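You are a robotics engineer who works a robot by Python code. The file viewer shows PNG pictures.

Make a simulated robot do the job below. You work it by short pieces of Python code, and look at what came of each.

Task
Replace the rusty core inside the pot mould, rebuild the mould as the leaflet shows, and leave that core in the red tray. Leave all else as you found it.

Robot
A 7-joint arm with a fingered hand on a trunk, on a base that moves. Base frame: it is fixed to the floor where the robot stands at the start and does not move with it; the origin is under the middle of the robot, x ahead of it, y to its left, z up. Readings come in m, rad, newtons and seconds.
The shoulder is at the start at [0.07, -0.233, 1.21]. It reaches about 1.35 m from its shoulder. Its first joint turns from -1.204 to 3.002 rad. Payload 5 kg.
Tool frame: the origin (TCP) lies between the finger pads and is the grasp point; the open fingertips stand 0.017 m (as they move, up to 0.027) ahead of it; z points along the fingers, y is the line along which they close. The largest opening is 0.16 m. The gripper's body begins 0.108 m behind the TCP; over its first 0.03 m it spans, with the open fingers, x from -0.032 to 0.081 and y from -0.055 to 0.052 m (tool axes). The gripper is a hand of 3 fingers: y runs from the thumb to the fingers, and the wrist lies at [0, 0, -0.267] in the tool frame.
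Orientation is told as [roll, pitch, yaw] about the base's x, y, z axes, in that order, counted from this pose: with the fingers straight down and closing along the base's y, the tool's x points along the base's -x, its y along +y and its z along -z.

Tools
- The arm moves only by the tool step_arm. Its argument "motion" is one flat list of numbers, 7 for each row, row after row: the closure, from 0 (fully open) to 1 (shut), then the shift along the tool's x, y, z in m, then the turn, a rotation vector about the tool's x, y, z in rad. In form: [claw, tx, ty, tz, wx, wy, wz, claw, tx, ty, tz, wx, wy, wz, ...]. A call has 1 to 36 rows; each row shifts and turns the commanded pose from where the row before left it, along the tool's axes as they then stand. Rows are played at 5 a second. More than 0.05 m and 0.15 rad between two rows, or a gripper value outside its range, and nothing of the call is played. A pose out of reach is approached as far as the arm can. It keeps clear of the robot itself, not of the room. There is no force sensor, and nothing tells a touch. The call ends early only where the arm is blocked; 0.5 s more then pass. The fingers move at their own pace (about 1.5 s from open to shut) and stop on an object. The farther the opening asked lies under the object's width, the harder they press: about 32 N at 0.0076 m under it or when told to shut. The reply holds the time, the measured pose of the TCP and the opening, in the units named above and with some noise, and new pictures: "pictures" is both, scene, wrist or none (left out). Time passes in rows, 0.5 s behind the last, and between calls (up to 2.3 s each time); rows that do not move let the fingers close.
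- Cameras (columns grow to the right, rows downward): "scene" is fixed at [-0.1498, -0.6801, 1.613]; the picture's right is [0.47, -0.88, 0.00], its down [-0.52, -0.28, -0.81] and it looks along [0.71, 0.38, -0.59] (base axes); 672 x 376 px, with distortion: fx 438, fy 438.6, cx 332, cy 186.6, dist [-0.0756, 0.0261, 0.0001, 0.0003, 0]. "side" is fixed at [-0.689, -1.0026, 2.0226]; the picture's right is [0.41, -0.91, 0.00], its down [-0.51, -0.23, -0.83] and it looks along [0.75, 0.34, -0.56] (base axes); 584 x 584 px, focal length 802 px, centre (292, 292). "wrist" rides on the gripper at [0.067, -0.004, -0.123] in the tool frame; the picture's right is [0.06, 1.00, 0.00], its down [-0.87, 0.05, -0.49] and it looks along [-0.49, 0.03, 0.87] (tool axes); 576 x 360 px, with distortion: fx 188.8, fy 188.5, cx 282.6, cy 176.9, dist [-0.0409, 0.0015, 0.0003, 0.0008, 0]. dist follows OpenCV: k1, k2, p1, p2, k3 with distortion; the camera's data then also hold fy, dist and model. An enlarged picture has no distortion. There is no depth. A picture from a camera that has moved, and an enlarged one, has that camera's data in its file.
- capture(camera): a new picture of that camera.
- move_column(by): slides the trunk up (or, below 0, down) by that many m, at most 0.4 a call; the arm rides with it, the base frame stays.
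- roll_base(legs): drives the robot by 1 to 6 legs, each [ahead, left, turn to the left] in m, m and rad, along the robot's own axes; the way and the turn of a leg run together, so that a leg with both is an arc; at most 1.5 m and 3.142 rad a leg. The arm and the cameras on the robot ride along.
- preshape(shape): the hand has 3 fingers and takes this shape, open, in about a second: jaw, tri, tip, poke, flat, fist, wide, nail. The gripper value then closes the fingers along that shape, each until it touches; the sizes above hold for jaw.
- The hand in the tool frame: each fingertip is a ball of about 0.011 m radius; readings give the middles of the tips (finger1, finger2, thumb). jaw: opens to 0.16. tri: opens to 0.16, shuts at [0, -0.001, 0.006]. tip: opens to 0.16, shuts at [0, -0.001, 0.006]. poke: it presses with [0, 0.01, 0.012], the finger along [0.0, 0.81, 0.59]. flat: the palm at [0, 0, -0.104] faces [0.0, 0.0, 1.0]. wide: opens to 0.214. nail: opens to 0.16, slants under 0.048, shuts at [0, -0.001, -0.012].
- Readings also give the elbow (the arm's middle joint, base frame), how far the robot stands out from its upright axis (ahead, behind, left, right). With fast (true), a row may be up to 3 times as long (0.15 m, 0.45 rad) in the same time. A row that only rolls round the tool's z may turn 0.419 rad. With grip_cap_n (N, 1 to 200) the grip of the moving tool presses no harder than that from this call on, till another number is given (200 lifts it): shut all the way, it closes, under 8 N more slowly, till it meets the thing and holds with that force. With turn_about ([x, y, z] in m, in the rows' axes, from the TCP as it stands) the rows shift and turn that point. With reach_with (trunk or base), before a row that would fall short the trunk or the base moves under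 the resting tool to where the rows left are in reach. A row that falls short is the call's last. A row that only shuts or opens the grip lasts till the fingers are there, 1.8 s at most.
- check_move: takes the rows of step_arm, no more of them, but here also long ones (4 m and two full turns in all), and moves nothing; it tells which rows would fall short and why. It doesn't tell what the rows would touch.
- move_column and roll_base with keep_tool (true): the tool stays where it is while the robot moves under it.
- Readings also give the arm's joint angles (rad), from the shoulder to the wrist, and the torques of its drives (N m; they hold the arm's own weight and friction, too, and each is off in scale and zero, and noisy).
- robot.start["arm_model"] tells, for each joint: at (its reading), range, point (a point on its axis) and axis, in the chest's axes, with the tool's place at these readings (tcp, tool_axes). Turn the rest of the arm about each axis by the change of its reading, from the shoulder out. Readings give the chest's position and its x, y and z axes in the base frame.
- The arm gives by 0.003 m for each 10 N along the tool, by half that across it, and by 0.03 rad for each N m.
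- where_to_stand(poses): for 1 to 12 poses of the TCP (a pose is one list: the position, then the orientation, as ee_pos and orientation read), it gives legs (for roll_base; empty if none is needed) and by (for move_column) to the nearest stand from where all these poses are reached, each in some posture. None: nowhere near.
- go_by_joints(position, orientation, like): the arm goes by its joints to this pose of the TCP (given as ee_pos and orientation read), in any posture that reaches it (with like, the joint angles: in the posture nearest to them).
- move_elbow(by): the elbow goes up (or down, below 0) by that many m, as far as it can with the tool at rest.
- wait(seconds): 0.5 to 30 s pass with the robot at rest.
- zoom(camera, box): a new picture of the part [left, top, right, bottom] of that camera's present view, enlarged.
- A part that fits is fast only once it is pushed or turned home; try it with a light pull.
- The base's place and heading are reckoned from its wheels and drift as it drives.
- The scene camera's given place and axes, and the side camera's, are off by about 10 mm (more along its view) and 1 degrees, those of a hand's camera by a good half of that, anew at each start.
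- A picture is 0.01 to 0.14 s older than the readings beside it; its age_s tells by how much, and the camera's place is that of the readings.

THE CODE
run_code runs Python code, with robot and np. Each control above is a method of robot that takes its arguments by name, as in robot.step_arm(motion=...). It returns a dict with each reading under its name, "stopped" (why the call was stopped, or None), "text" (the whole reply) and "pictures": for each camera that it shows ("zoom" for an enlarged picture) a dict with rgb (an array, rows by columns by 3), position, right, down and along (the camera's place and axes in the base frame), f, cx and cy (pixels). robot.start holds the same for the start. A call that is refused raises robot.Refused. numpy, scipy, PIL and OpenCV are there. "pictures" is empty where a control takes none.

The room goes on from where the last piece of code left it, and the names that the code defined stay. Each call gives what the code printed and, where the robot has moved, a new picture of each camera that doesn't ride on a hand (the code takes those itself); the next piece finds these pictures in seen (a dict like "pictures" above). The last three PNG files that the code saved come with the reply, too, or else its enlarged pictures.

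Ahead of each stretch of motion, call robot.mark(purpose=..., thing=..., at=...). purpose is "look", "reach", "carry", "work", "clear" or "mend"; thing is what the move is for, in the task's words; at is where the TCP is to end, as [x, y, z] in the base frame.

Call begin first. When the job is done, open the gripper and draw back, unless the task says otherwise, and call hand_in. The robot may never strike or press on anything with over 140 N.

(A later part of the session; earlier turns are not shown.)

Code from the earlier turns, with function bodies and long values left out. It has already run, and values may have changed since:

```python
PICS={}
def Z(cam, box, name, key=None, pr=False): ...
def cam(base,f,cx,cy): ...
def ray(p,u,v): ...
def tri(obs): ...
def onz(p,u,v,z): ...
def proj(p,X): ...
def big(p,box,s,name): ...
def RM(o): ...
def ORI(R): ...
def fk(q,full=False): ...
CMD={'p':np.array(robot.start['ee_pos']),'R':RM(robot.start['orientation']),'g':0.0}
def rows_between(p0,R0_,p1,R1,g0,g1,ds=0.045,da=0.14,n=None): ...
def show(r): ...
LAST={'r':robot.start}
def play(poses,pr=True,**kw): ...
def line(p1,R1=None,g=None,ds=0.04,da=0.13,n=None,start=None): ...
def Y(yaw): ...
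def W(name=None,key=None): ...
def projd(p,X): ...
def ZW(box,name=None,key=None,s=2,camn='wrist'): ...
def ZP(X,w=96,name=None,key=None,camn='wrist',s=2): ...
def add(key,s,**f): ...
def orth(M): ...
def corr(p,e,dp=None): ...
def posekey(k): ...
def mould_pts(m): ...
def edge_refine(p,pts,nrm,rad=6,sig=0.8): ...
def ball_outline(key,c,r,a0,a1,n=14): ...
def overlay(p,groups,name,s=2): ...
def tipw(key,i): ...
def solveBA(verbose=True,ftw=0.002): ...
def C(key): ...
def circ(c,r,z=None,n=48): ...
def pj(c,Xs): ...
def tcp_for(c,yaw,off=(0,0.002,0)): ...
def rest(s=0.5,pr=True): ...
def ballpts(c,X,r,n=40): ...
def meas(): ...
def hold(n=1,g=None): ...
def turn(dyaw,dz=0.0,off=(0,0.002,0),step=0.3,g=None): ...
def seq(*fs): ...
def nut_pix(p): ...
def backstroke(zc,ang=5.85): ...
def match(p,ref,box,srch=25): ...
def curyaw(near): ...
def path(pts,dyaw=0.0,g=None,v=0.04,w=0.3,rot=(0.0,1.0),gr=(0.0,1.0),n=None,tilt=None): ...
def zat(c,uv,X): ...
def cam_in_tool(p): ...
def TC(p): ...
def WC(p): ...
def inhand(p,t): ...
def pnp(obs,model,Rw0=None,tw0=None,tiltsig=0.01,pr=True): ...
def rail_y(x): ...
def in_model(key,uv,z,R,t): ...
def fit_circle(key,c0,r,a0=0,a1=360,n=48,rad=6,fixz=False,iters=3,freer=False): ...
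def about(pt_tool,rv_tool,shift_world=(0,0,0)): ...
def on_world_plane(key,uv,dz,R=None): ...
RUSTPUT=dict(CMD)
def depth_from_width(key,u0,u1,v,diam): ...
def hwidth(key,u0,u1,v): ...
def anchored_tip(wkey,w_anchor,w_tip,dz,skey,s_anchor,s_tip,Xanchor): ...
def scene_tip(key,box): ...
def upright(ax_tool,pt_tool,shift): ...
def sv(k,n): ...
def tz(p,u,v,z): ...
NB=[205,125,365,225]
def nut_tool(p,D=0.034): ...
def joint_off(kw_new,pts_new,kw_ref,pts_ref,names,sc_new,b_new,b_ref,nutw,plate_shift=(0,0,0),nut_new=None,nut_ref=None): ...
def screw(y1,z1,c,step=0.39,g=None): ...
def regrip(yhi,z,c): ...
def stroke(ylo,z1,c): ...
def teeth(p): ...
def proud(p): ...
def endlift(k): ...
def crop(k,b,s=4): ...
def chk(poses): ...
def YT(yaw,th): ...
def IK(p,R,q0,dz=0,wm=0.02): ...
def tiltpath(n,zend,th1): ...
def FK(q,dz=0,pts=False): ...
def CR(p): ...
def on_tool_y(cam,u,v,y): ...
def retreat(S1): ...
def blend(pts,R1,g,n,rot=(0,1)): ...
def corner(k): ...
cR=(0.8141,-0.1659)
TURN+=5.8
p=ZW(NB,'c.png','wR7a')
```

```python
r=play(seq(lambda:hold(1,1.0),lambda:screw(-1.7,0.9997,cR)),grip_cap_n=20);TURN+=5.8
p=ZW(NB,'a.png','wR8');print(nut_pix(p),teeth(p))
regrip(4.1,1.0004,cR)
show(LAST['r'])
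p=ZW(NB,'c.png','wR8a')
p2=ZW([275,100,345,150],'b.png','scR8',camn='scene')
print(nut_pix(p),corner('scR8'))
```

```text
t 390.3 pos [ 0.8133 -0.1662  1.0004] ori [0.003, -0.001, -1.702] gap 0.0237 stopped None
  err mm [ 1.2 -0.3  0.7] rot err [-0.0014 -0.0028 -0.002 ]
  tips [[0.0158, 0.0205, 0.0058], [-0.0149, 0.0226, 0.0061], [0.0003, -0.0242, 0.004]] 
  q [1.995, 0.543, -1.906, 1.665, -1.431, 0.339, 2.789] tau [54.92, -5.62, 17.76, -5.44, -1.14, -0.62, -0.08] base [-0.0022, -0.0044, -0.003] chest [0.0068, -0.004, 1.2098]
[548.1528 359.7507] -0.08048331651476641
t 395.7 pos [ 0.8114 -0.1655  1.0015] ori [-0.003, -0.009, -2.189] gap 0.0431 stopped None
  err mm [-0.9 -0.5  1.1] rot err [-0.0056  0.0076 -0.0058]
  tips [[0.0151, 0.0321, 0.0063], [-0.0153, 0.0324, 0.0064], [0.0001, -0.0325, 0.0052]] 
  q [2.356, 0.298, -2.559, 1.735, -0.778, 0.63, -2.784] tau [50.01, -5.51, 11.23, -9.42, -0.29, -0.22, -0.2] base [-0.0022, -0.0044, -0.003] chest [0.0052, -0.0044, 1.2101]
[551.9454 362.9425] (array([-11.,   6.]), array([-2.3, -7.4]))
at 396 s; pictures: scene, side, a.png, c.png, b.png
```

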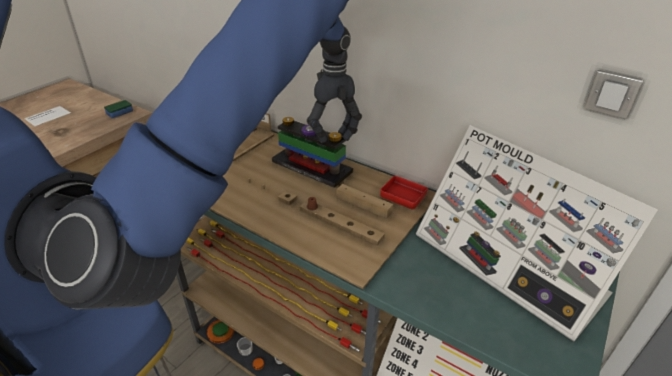

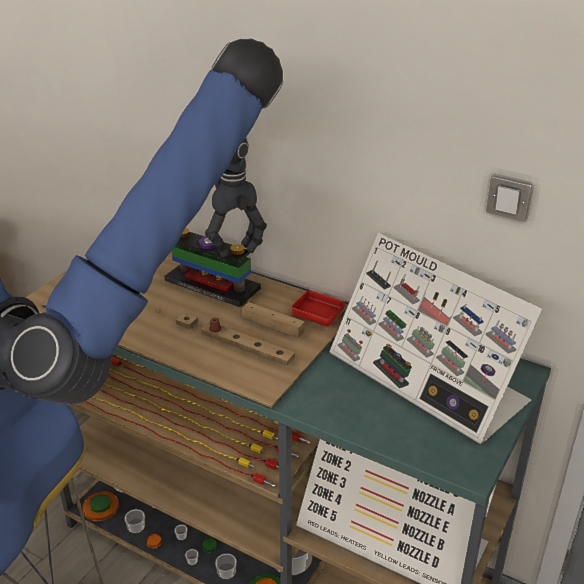

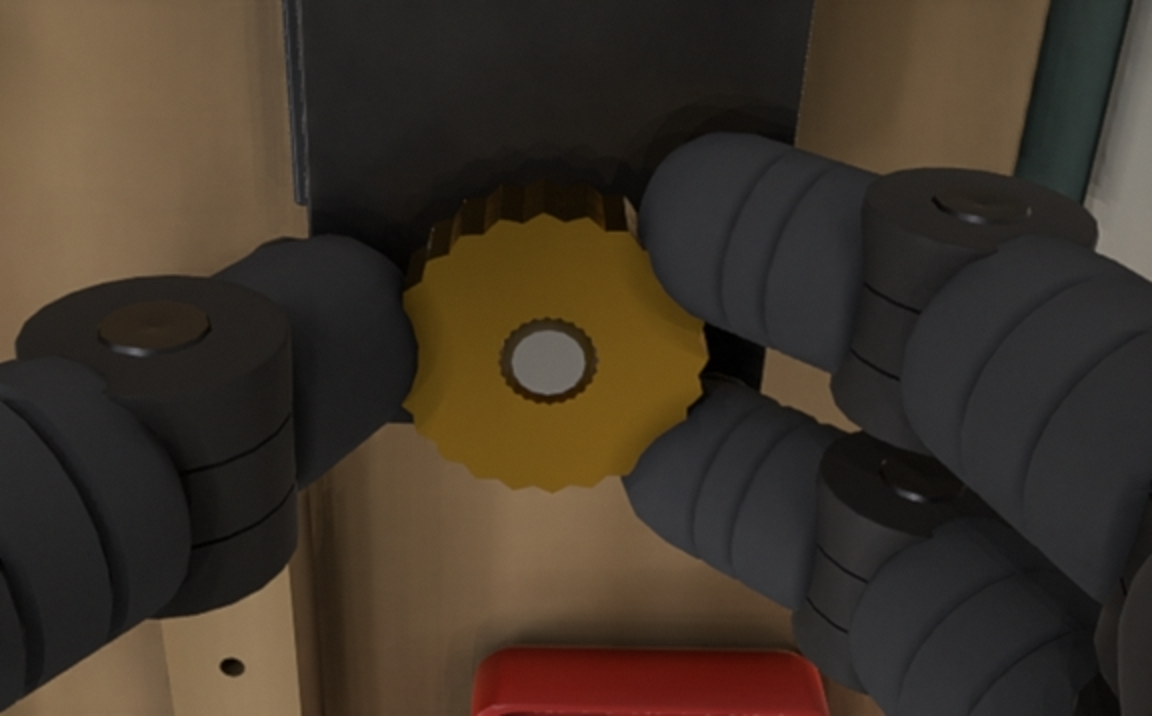

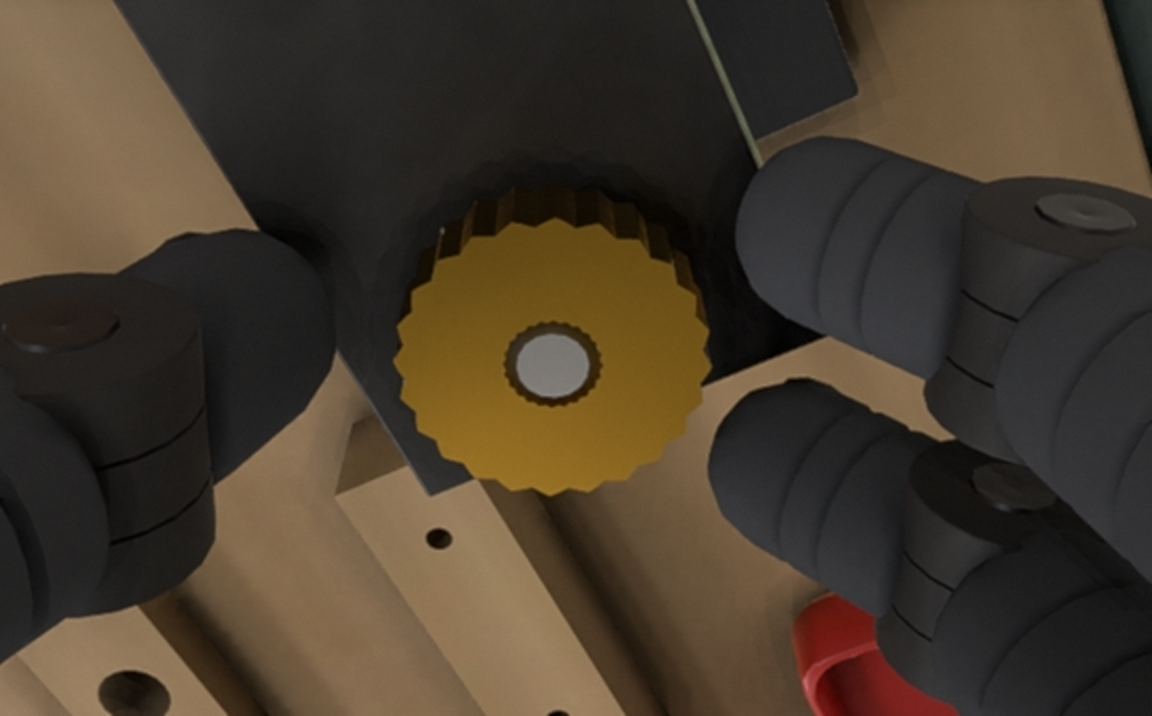

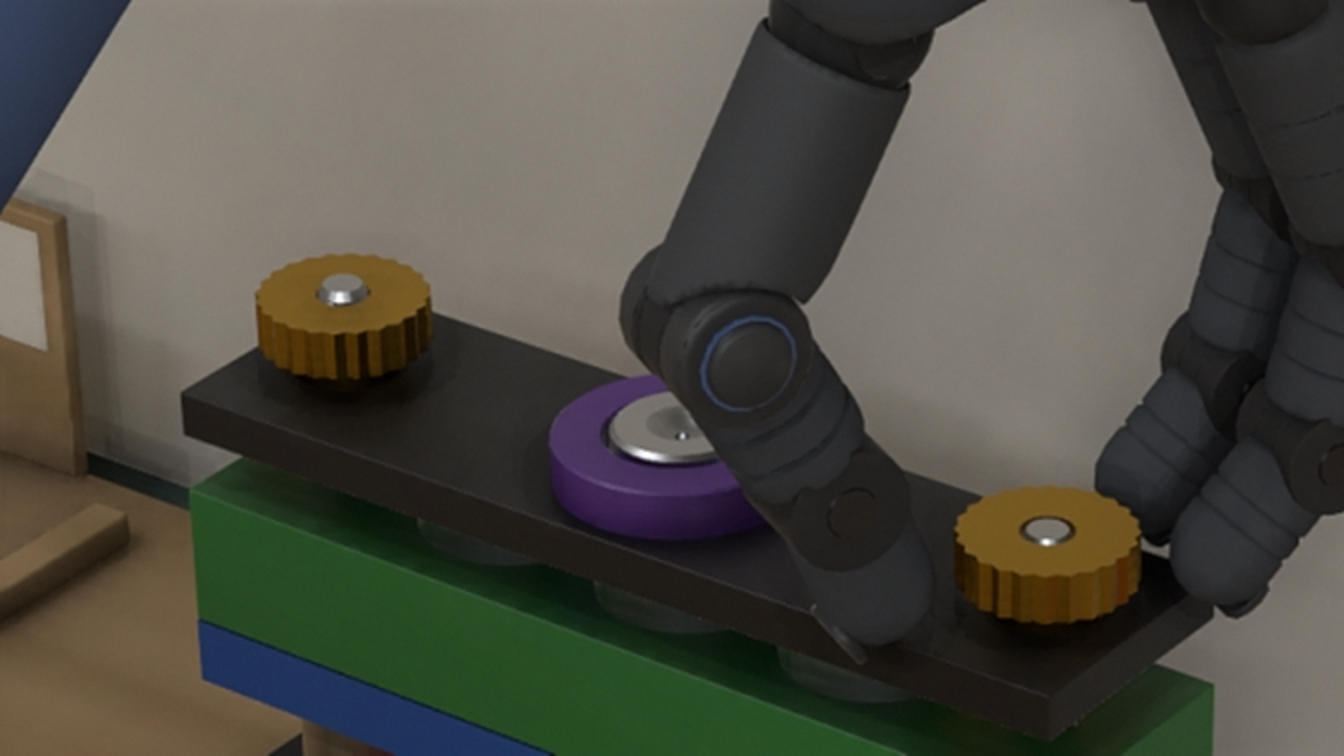

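```python
r=play(seq(lambda:hold(1,1.0),lambda:screw(1.2,0.9996,cR)),grip_cap_n=25);TURN+=2.9
p=ZW(NB,'c.png','wR9a');print(nut_pix(p),teeth(p))
r=play(screw(-1.7,0.9990,cR));TURN+=2.9
p=ZW(NB,'a.png','wR9');print(nut_pix(p),teeth(p),proud(p))
```

```text
t 398.8 pos [ 0.8147 -0.1677  1.    ] ori [0.001, -0.01, 1.195] gap 0.0265 stopped None
  err mm [-1.4 -1.4  0.4] rot err [ 0.0097 -0.0027 -0.005 ]
  tips [[0.0154, 0.0228, 0.0051], [-0.0152, 0.0221, 0.0063], [0.0007, -0.0221, 0.004]] 
  q [2.073, 0.518, -2.04, 1.67, -1.314, 0.405, -0.091] tau [55.18, -7.86, 17.53, -4.25, -0.17, 0.48, -0.24] base [-0.0022, -0.0044, -0.003] chest [0.007, -0.0057, 1.2097]
[557.5744 357.4821] -0.040100527374812345
t 401.2 pos [ 0.8097 -0.1672  1.0003] ori [-0.001, -0.006, -1.71] gap 0.0265 stopped None
  err mm [-2.4 -1.3  1.3] rot err [-0.0058  0.0018 -0.01  ]
  tips [[0.0154, 0.0228, 0.0051], [-0.0152, 0.0221, 0.0063], [0.0007, -0.0221, 0.004]] 
  q [1.995, 0.539, -1.908, 1.663, -1.433, 0.34, 2.796] tau [53.04, -6.95, 18.04, -5.03, 0.58, -0.62, -0.15] base [-0.0022, -0.0044, -0.003] chest [0.0044, -0.0059, 1.2091]
[558.3612 357.996 ] -0.030813331700219316 (np.float64(366.1302673946521), np.float64(457.5), np.float64(91.3697326053479), np.float64(33.71711373331662))
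at 401 s; pictures: scene, side, c.png, a.png
```

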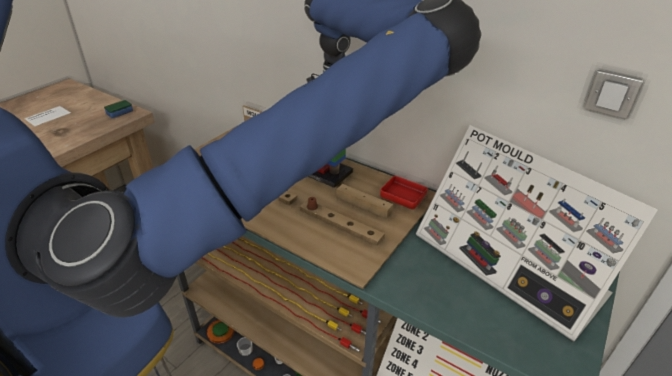

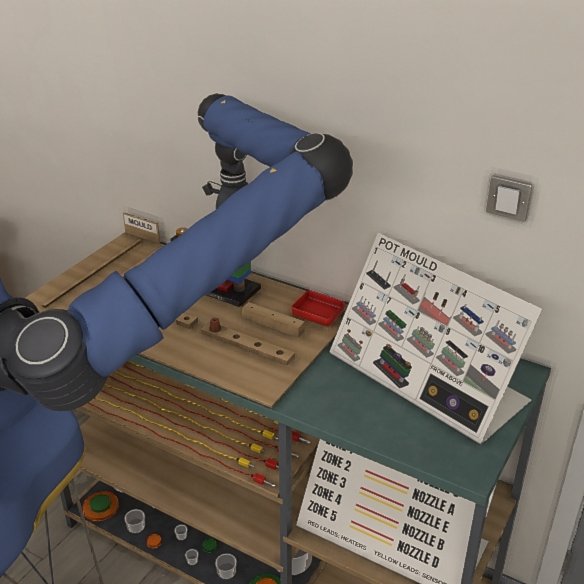

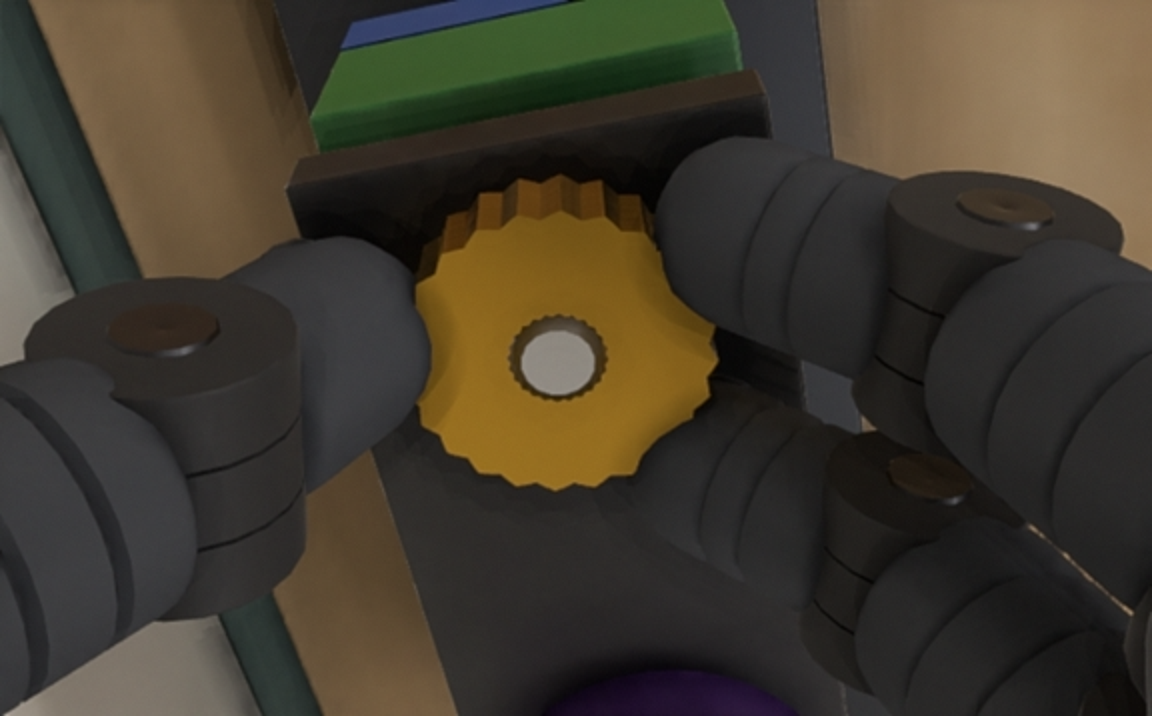

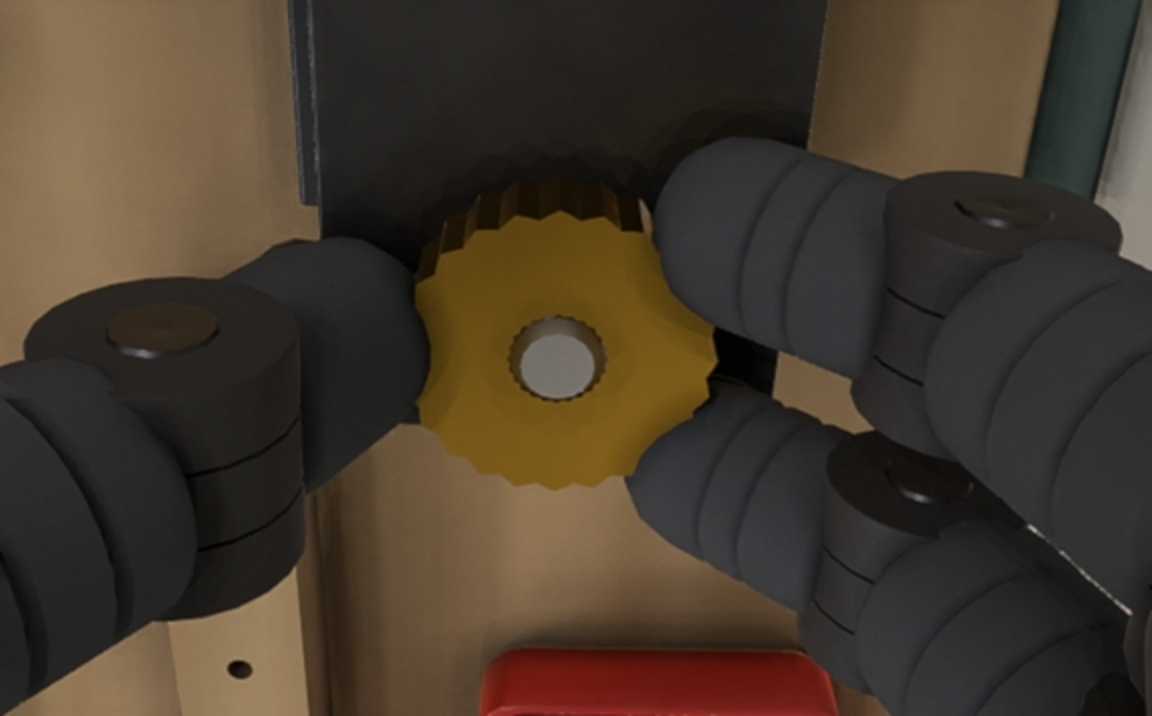

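```python
OFF=(0.0002,0.0024,0)
regrip(4.1,0.9998,cR)
show(LAST['r'])
p=ZW(NB,'c.png','wR10a')
p2=ZW([275,100,345,150],'b.png','scR10',camn='scene')
print(nut_pix(p),corner('scR10'),proud(p))
```

```text
t 406.3 pos [ 0.8102 -0.1661  1.    ] ori [0.003, -0.007, -2.188] gap 0.0441 stopped None
  err mm [-1.8 -1.4  0.2] rot err [-0.0074  0.0016 -0.0048]
  tips [[0.0149, 0.0315, 0.006], [-0.0158, 0.0325, 0.0062], [0.0006, -0.0324, 0.0038]] 
  q [2.358, 0.302, -2.555, 1.74, -0.785, 0.621, -2.786] tau [50.74, -5.95, 11.06, -9.07, -0.24, -0.29, -0.15] base [-0.0022, -0.0044, -0.003] chest [0.0063, -0.0035, 1.2096]
[551.     345.1186] (array([-5.6,  6. ]), array([ 1.2, -5.8])) (np.float64(353.13039926115374), np.float64(473.7431818181818), np.float64(120.61278255702808), np.float64(33.468380443050414))
at 406 s; pictures: scene, side, c.png, b.png
```

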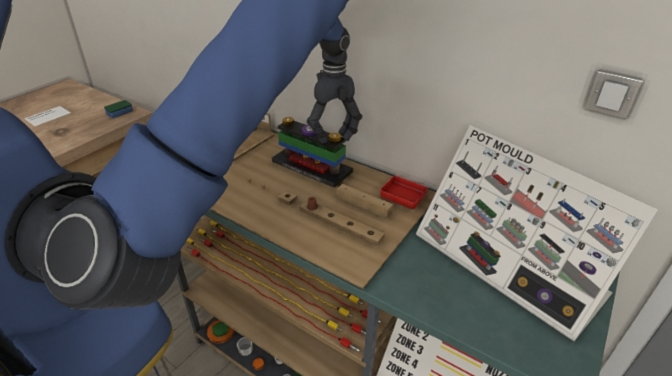

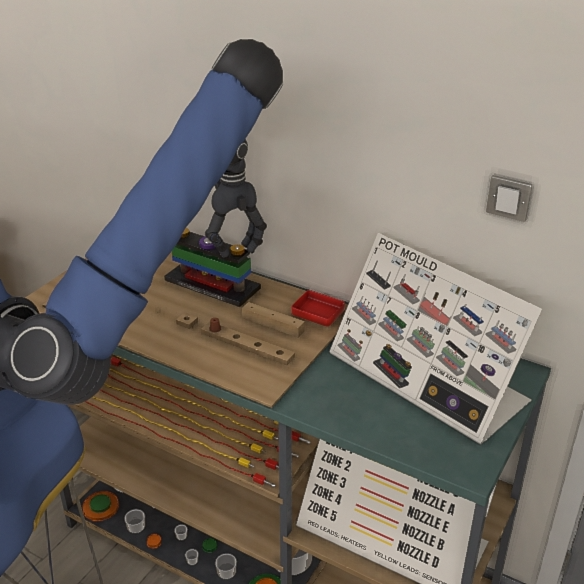

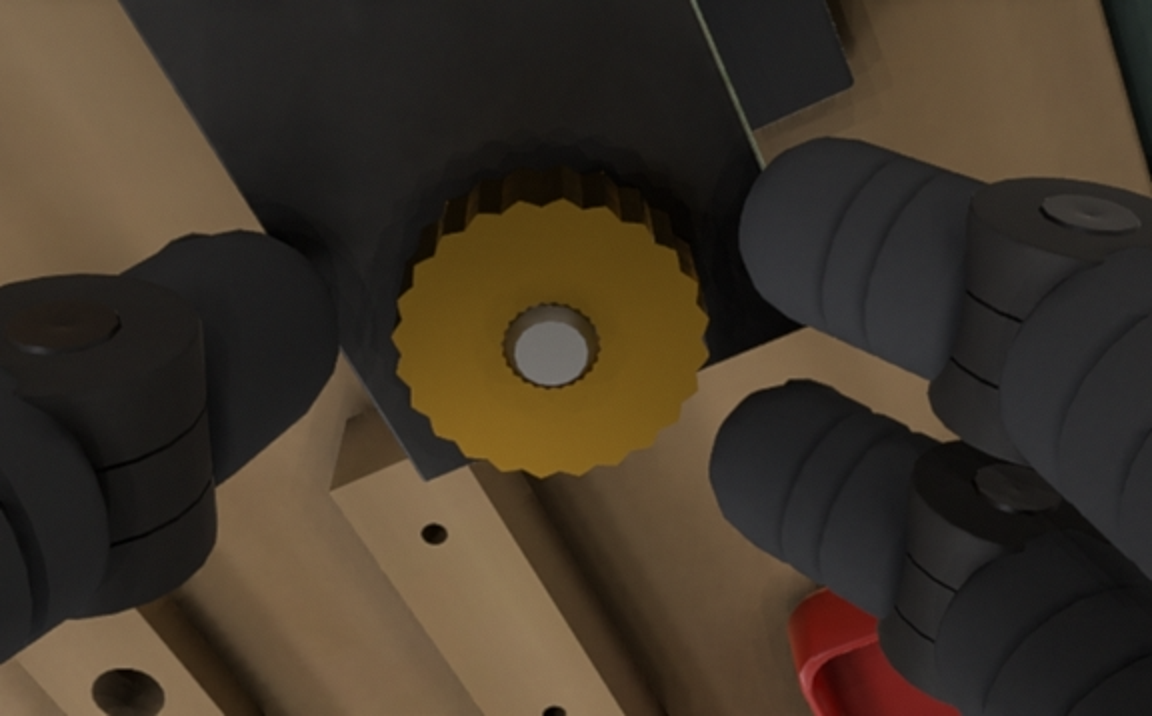

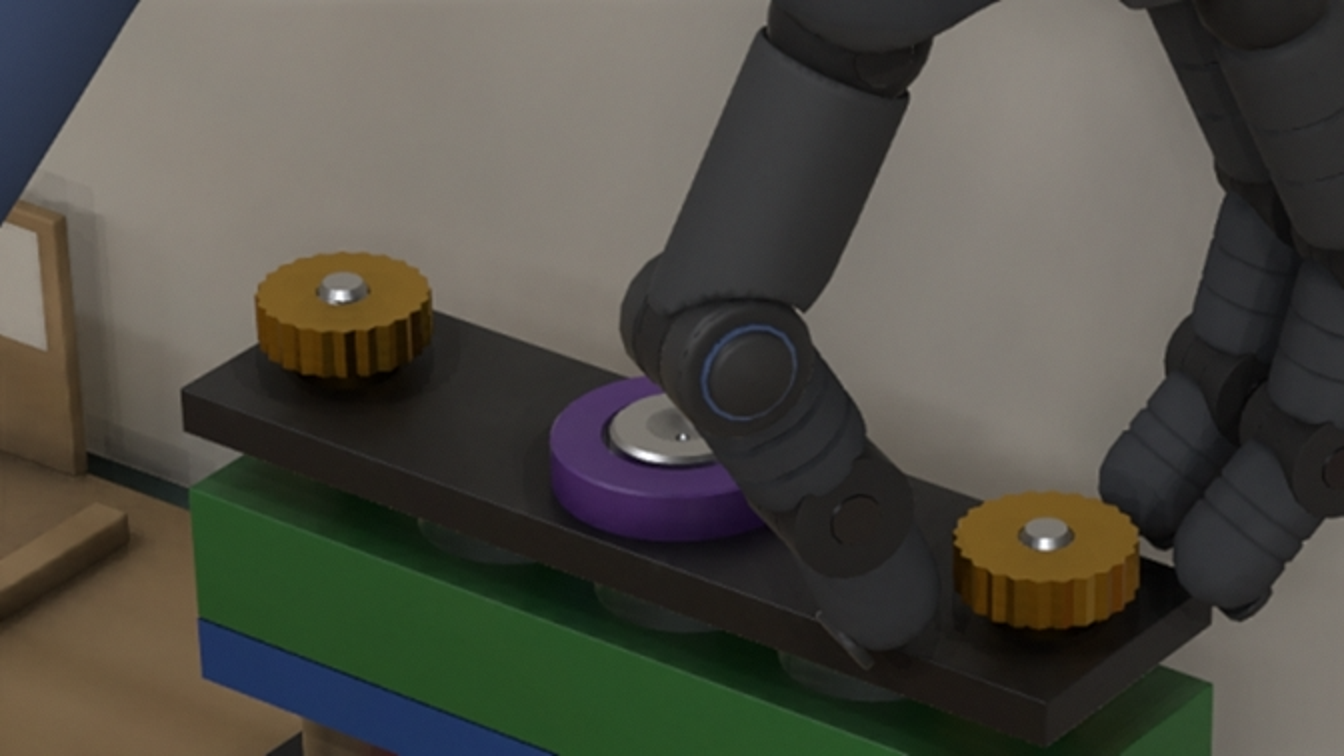

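```python
cR=(0.8144,-0.1655)
CMD_p=CMD['p'].copy();CMD_p[2]=0.9990
r=play(seq(lambda:[(CMD_p,CMD['R'],1.0)],lambda:hold(1,1.0),lambda:screw(2.6,0.9988,cR)));TURN+=1.5
p=ZW(NB,'c.png','wR11a');print(nut_pix(p),teeth(p),proud(p))
r=play(screw(1.85,0.9987,cR));TURN+=0.75
p=ZW(NB,'a.png','wR11');print(nut_pix(p),teeth(p),proud(p))
p2=ZW([275,100,345,150],'b.png','scR11',camn='scene')
print(TURN)
```

```text
t 408.5 pos [ 0.8138 -0.1646  0.9999] ori [0.001, -0.008, 2.593] gap 0.0246 stopped None
  err mm [-1.7 -1.3  1.1] rot err [ 0.0033  0.0074 -0.007 ]
  tips [[0.0147, 0.0219, 0.0059], [-0.0159, 0.022, 0.0063], [0.0002, -0.0229, 0.0035]] 
  q [2.124, 0.483, -2.128, 1.674, -1.244, 0.456, -1.466] tau [52.46, -7.52, 15.17, -4.8, -0.44, -0.07, -0.27] base [-0.0022, -0.0044, -0.003] chest [0.0061, -0.0039, 1.2086]
[554.4859 358.2324] -0.034410928284832595 (np.float64(366.48666332951944), np.float64(483.57272727272726), np.float64(117.08606394320782), np.float64(33.35882734897215))
t 409.8 pos [ 0.818  -0.1646  0.999 ] ori [0.001, -0.009, 1.848] gap 0.023 stopped None
  err mm [1.3 0.  0.3] rot err [ 0.0084  0.0034 -0.002 ]
  tips [[0.0147, 0.0199, 0.0061], [-0.0153, 0.0208, 0.0051], [0.0003, -0.0205, 0.003]] 
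  q [2.079, 0.508, -2.053, 1.665, -1.306, 0.415, -0.742] tau [55.77, -7.84, 17.84, -5.74, 0.41, -0.28, -0.23] base [-0.0022, -0.0044, -0.003] chest [0.006, -0.0049, 1.2109]
[558.8364 356.09  ] -0.05926401793637842 (np.float64(364.85912981455067), np.float64(481.325), np.float64(116.46587018544932), np.float64(33.40173874327782))
25.449999999999996
at 410 s; pictures: scene, side, c.png, a.png, b.png
```

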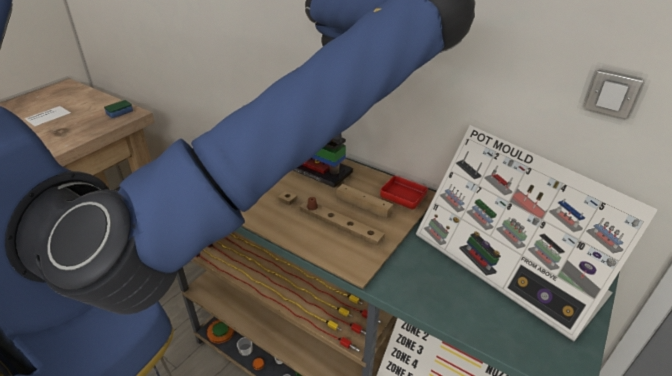

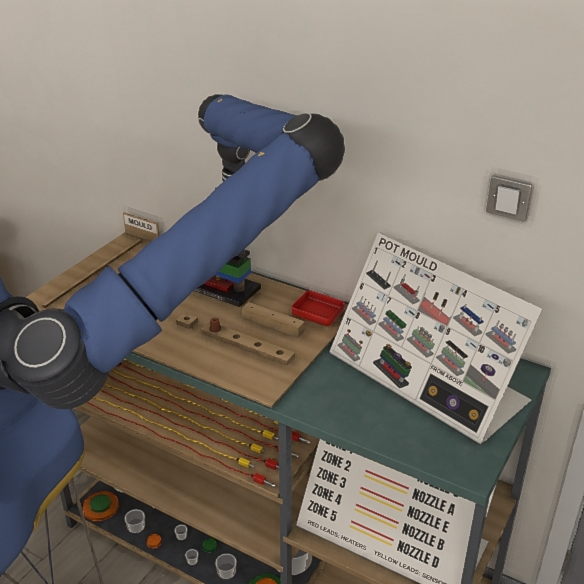

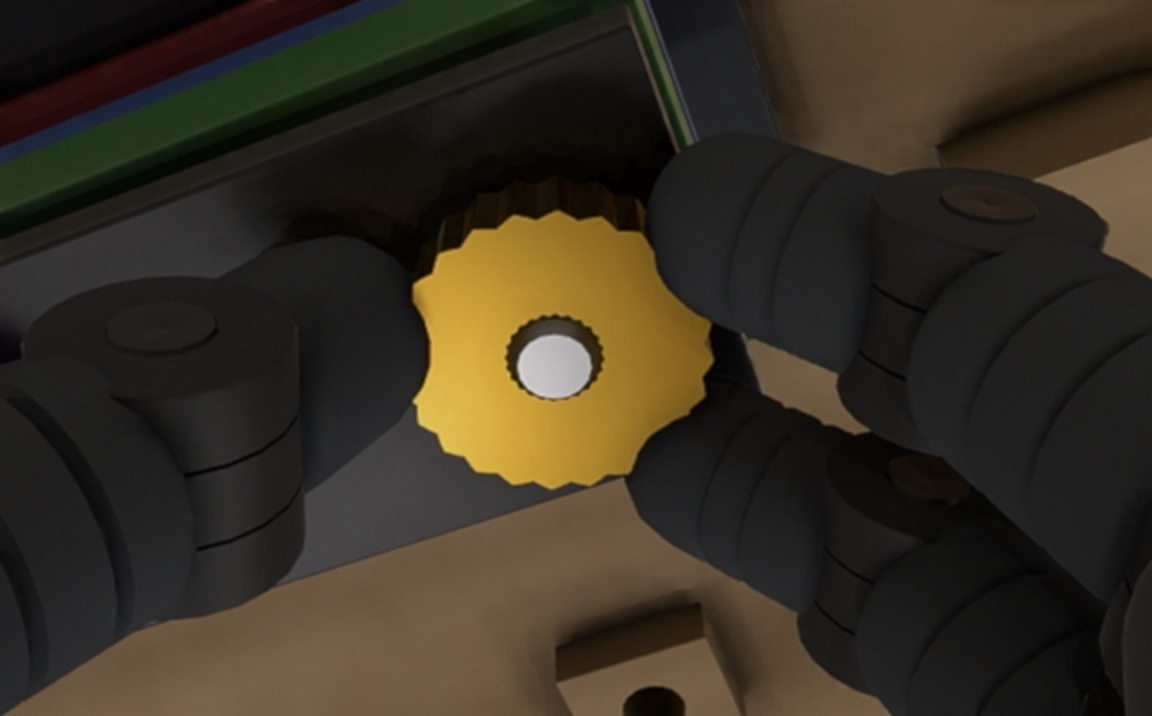

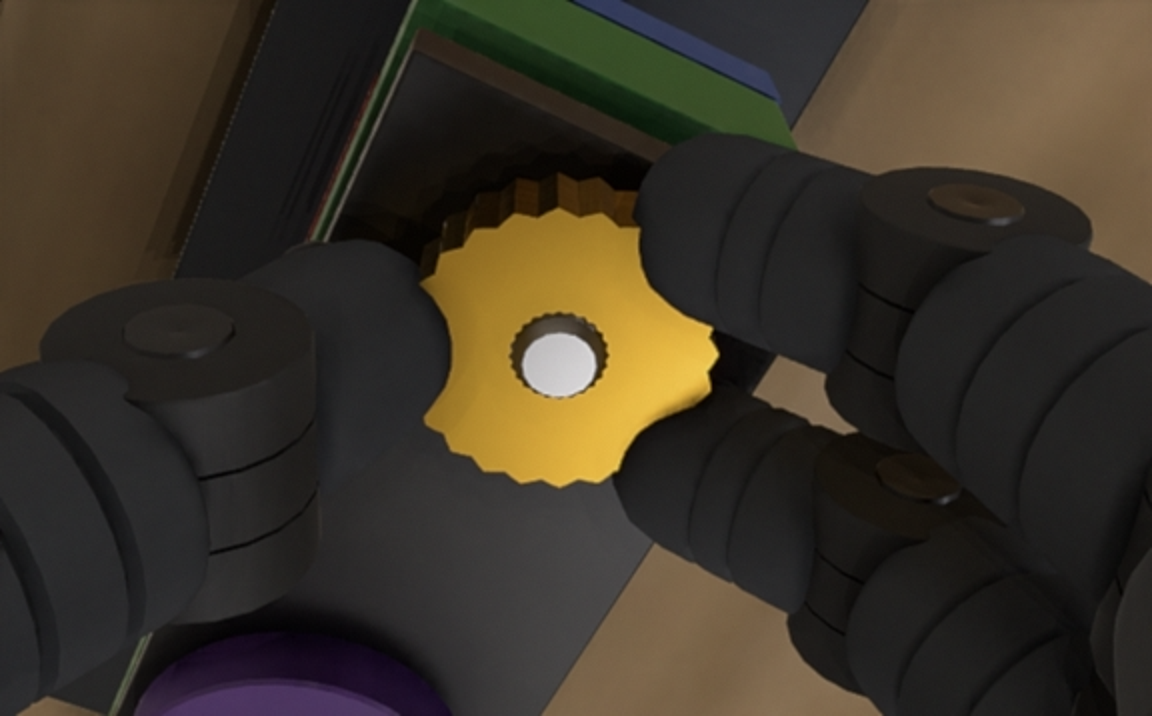

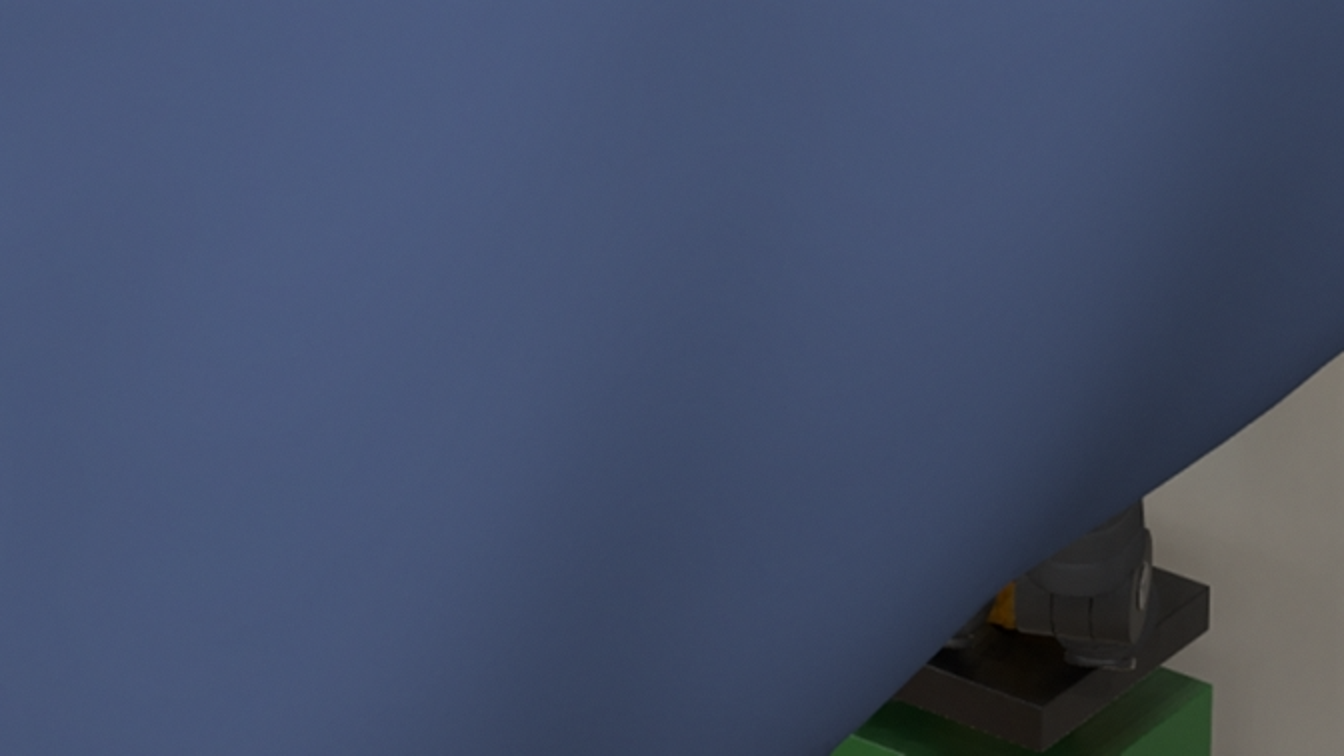

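```python
print(teeth(PICS['wR10a']))
r=play(screw(1.66,0.9985,cR));TURN+=0.19
p=ZW(NB,'a.png','wR12');print(nut_pix(p),teeth(p),proud(p))
```

```text
0.015497054059054478
t 410.4 pos [ 0.8179 -0.1651  0.9989] ori [0.003, -0.006, 1.654] gap 0.0229 stopped None
  err mm [ 1.1 -0.   0.4] rot err [ 0.0057  0.0035 -0.006 ]
  tips [[0.0147, 0.0199, 0.0061], [-0.015, 0.0204, 0.0046], [-0.0007, -0.0214, 0.0041]] 
  q [2.103, 0.496, -2.094, 1.67, -1.272, 0.435, -0.538] tau [53.71, -8.48, 17.96, -5.95, 0.2, 0.24, -0.13] base [-0.0022, -0.0044, -0.003] chest [0.0066, -0.0037, 1.21]
[556.3276 354.2576] -0.07043597126855453 (np.float64(363.625915392819), np.float64(480.63863636363635), np.float64(117.01272097081733), np.float64(33.45530058591245))
at 410 s; pictures: scene, side, a.png
```

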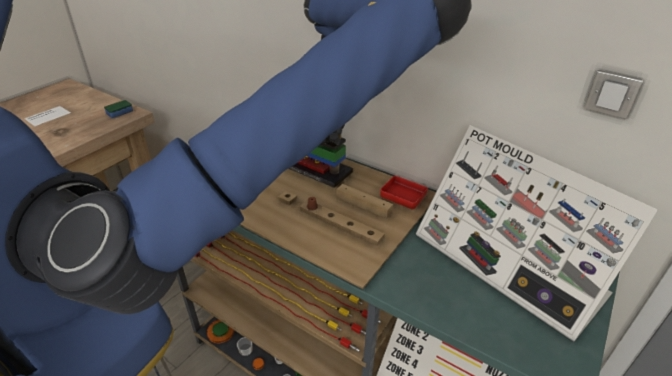

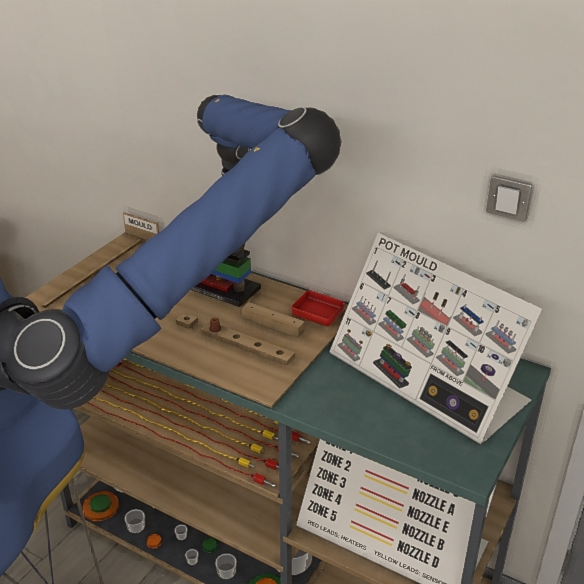

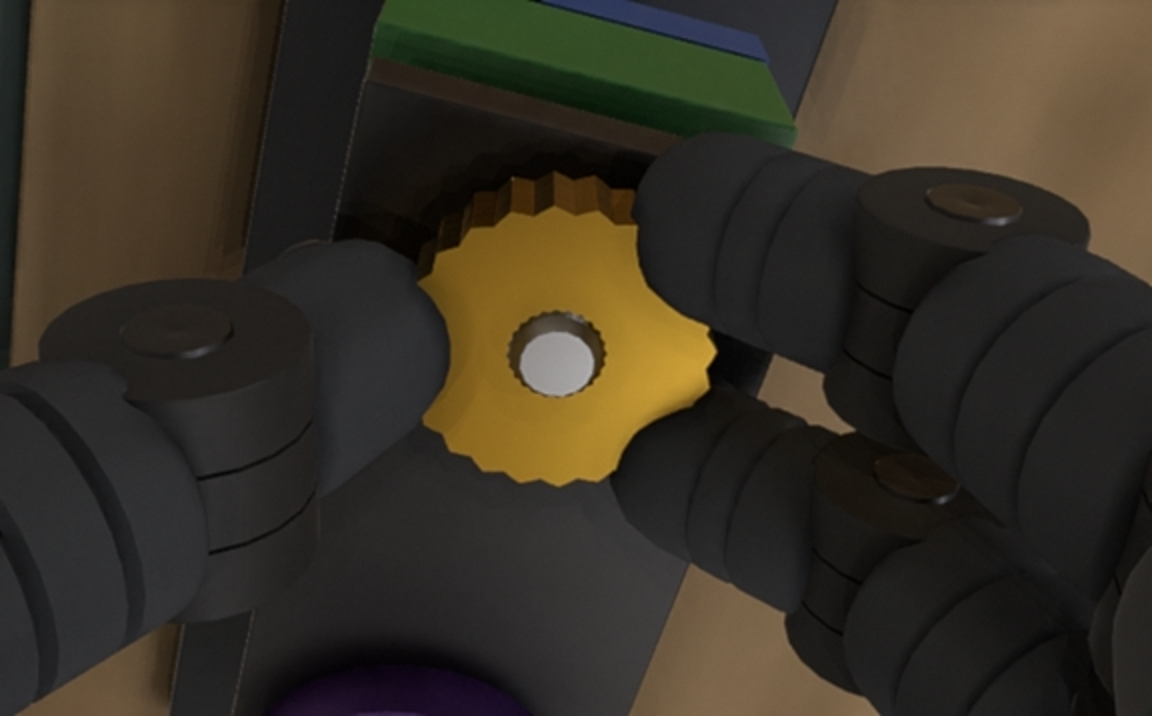

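```python
for y in (1.47,1.28):
    r=play(screw(y,0.9984,cR));TURN+=0.19
    p=ZW(NB,'a.png','wR13');print(TURN,nut_pix(p),teeth(p),proud(p))
    if r['joint torques'][6]>0.1:break
```

```text
t 411.1 pos [ 0.816  -0.1665  0.9992] ori [-0.002, -0.012, 1.467] gap 0.0229 stopped None
  err mm [-0.8 -1.   0.8] rot err [ 0.0117 -0.0032 -0.003 ]
  tips [[0.0147, 0.0199, 0.0061], [-0.015, 0.0204, 0.0046], [-0.0007, -0.0214, 0.0041]] 
  q [2.087, 0.51, -2.065, 1.674, -1.292, 0.417, -0.354] tau [54.43, -8.69, 17.95, -4.13, -0.41, 0.61, -0.09] base [-0.0022, -0.0044, -0.003] chest [0.0062, -0.0054, 1.2088]
25.83 [554.0072 355.0288] -0.07681969239777488 (np.float64(364.3934443656981), np.float64(480.2909090909091), np.float64(115.89746472521102), np.float64(33.50877681314735))
t 411.7 pos [ 0.8159 -0.1669  0.9992] ori [0.002, -0.004, 1.274] gap 0.023 stopped None
  err mm [-0.9 -0.9  0.8] rot err [ 0.0044  0.0008 -0.006 ]
  tips [[0.0147, 0.0199, 0.0061], [-0.015, 0.0204, 0.0046], [-0.0007, -0.0214, 0.0041]] 
  q [2.119, 0.492, -2.115, 1.676, -1.253, 0.442, -0.152] tau [54.4, -7.92, 17.53, -3.9, -0.04, 0.68, -0.19] base [-0.0022, -0.0044, -0.003] chest [0.0069, -0.0046, 1.2084]
26.02 [554.3922 353.6408] -0.07746274594779562 (np.float64(363.4685941122743), np.float64(480.0954545454546), np.float64(116.6268604331803), np.float64(33.65451162197237))
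at 412 s; pictures: scene, side, a.png
```

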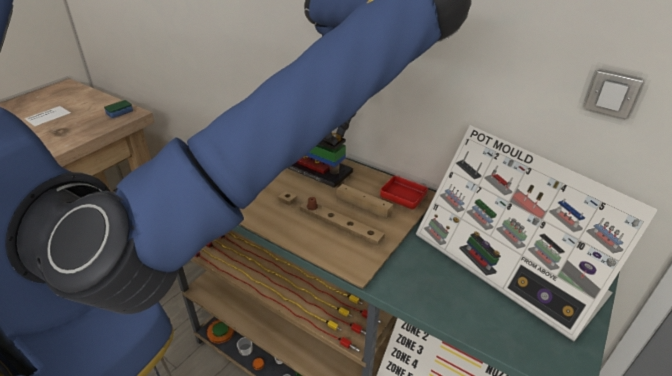

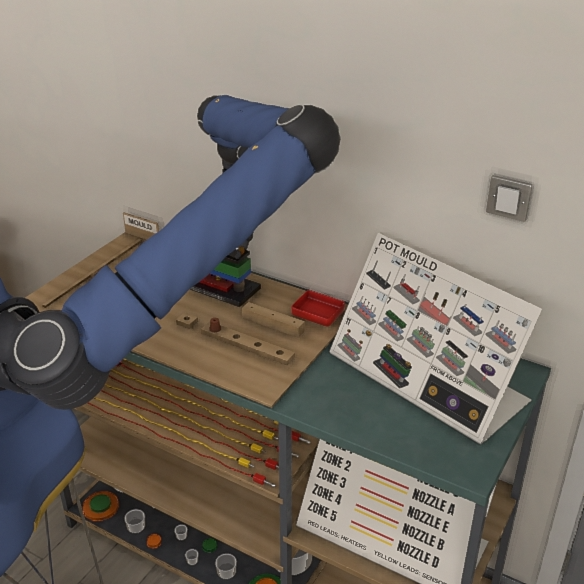

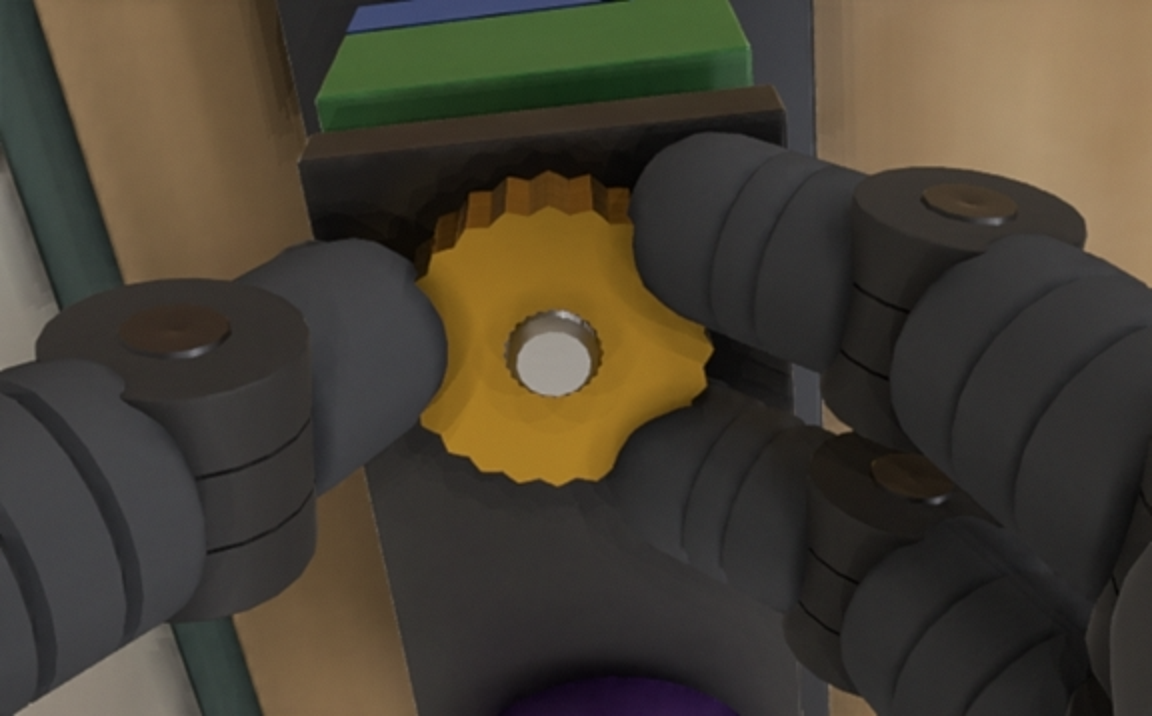

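```python
r=play(screw(0.98,0.9984,cR,step=0.15));TURN+=0.3
p=ZW(NB,'a.png','wR14');print(TURN,nut_pix(p),teeth(p),proud(p))
pt=ZW([290,160,440,245],'b.png','scT',camn='scene')
ps=ZW([190,270,370,380],'c.png','sdT',camn='side')
print(RUSTPUT)
```

```text
t 412.4 pos [ 0.8164 -0.1678  0.9993] ori [0.007, -0.005, 0.972] gap 0.023 stopped None
  err mm [-0.1 -1.1  0.9] rot err [ 0.0081  0.003  -0.008 ]
  tips [[0.0147, 0.0199, 0.0061], [-0.015, 0.0204, 0.0046], [-0.0007, -0.0214, 0.0041]] 
  q [2.093, 0.508, -2.072, 1.672, -1.292, 0.424, 0.138] tau [54.12, -7.86, 17.43, -3.88, -0.5, 0.48, -0.09] base [-0.0022, -0.0044, -0.003] chest [0.0071, -0.0049, 1.2085]
26.32 [555.2541 354.5512] -0.09567369608053818 (np.float64(364.2094943240454), np.float64(481.1045454545455), np.float64(116.89505113050006), np.float64(34.00968316406887))
{'p': array([ 0.6438, -0.195 ,  0.8947]), 'R': array([[-0.1048, -0.9938, -0.0378],
       [-0.9945,  0.1047,  0.004 ],
       [-0.    ,  0.038 , -0.9993]]), 'g': 0.71}
at 412 s; pictures: scene, side, a.png, b.png, c.png
```

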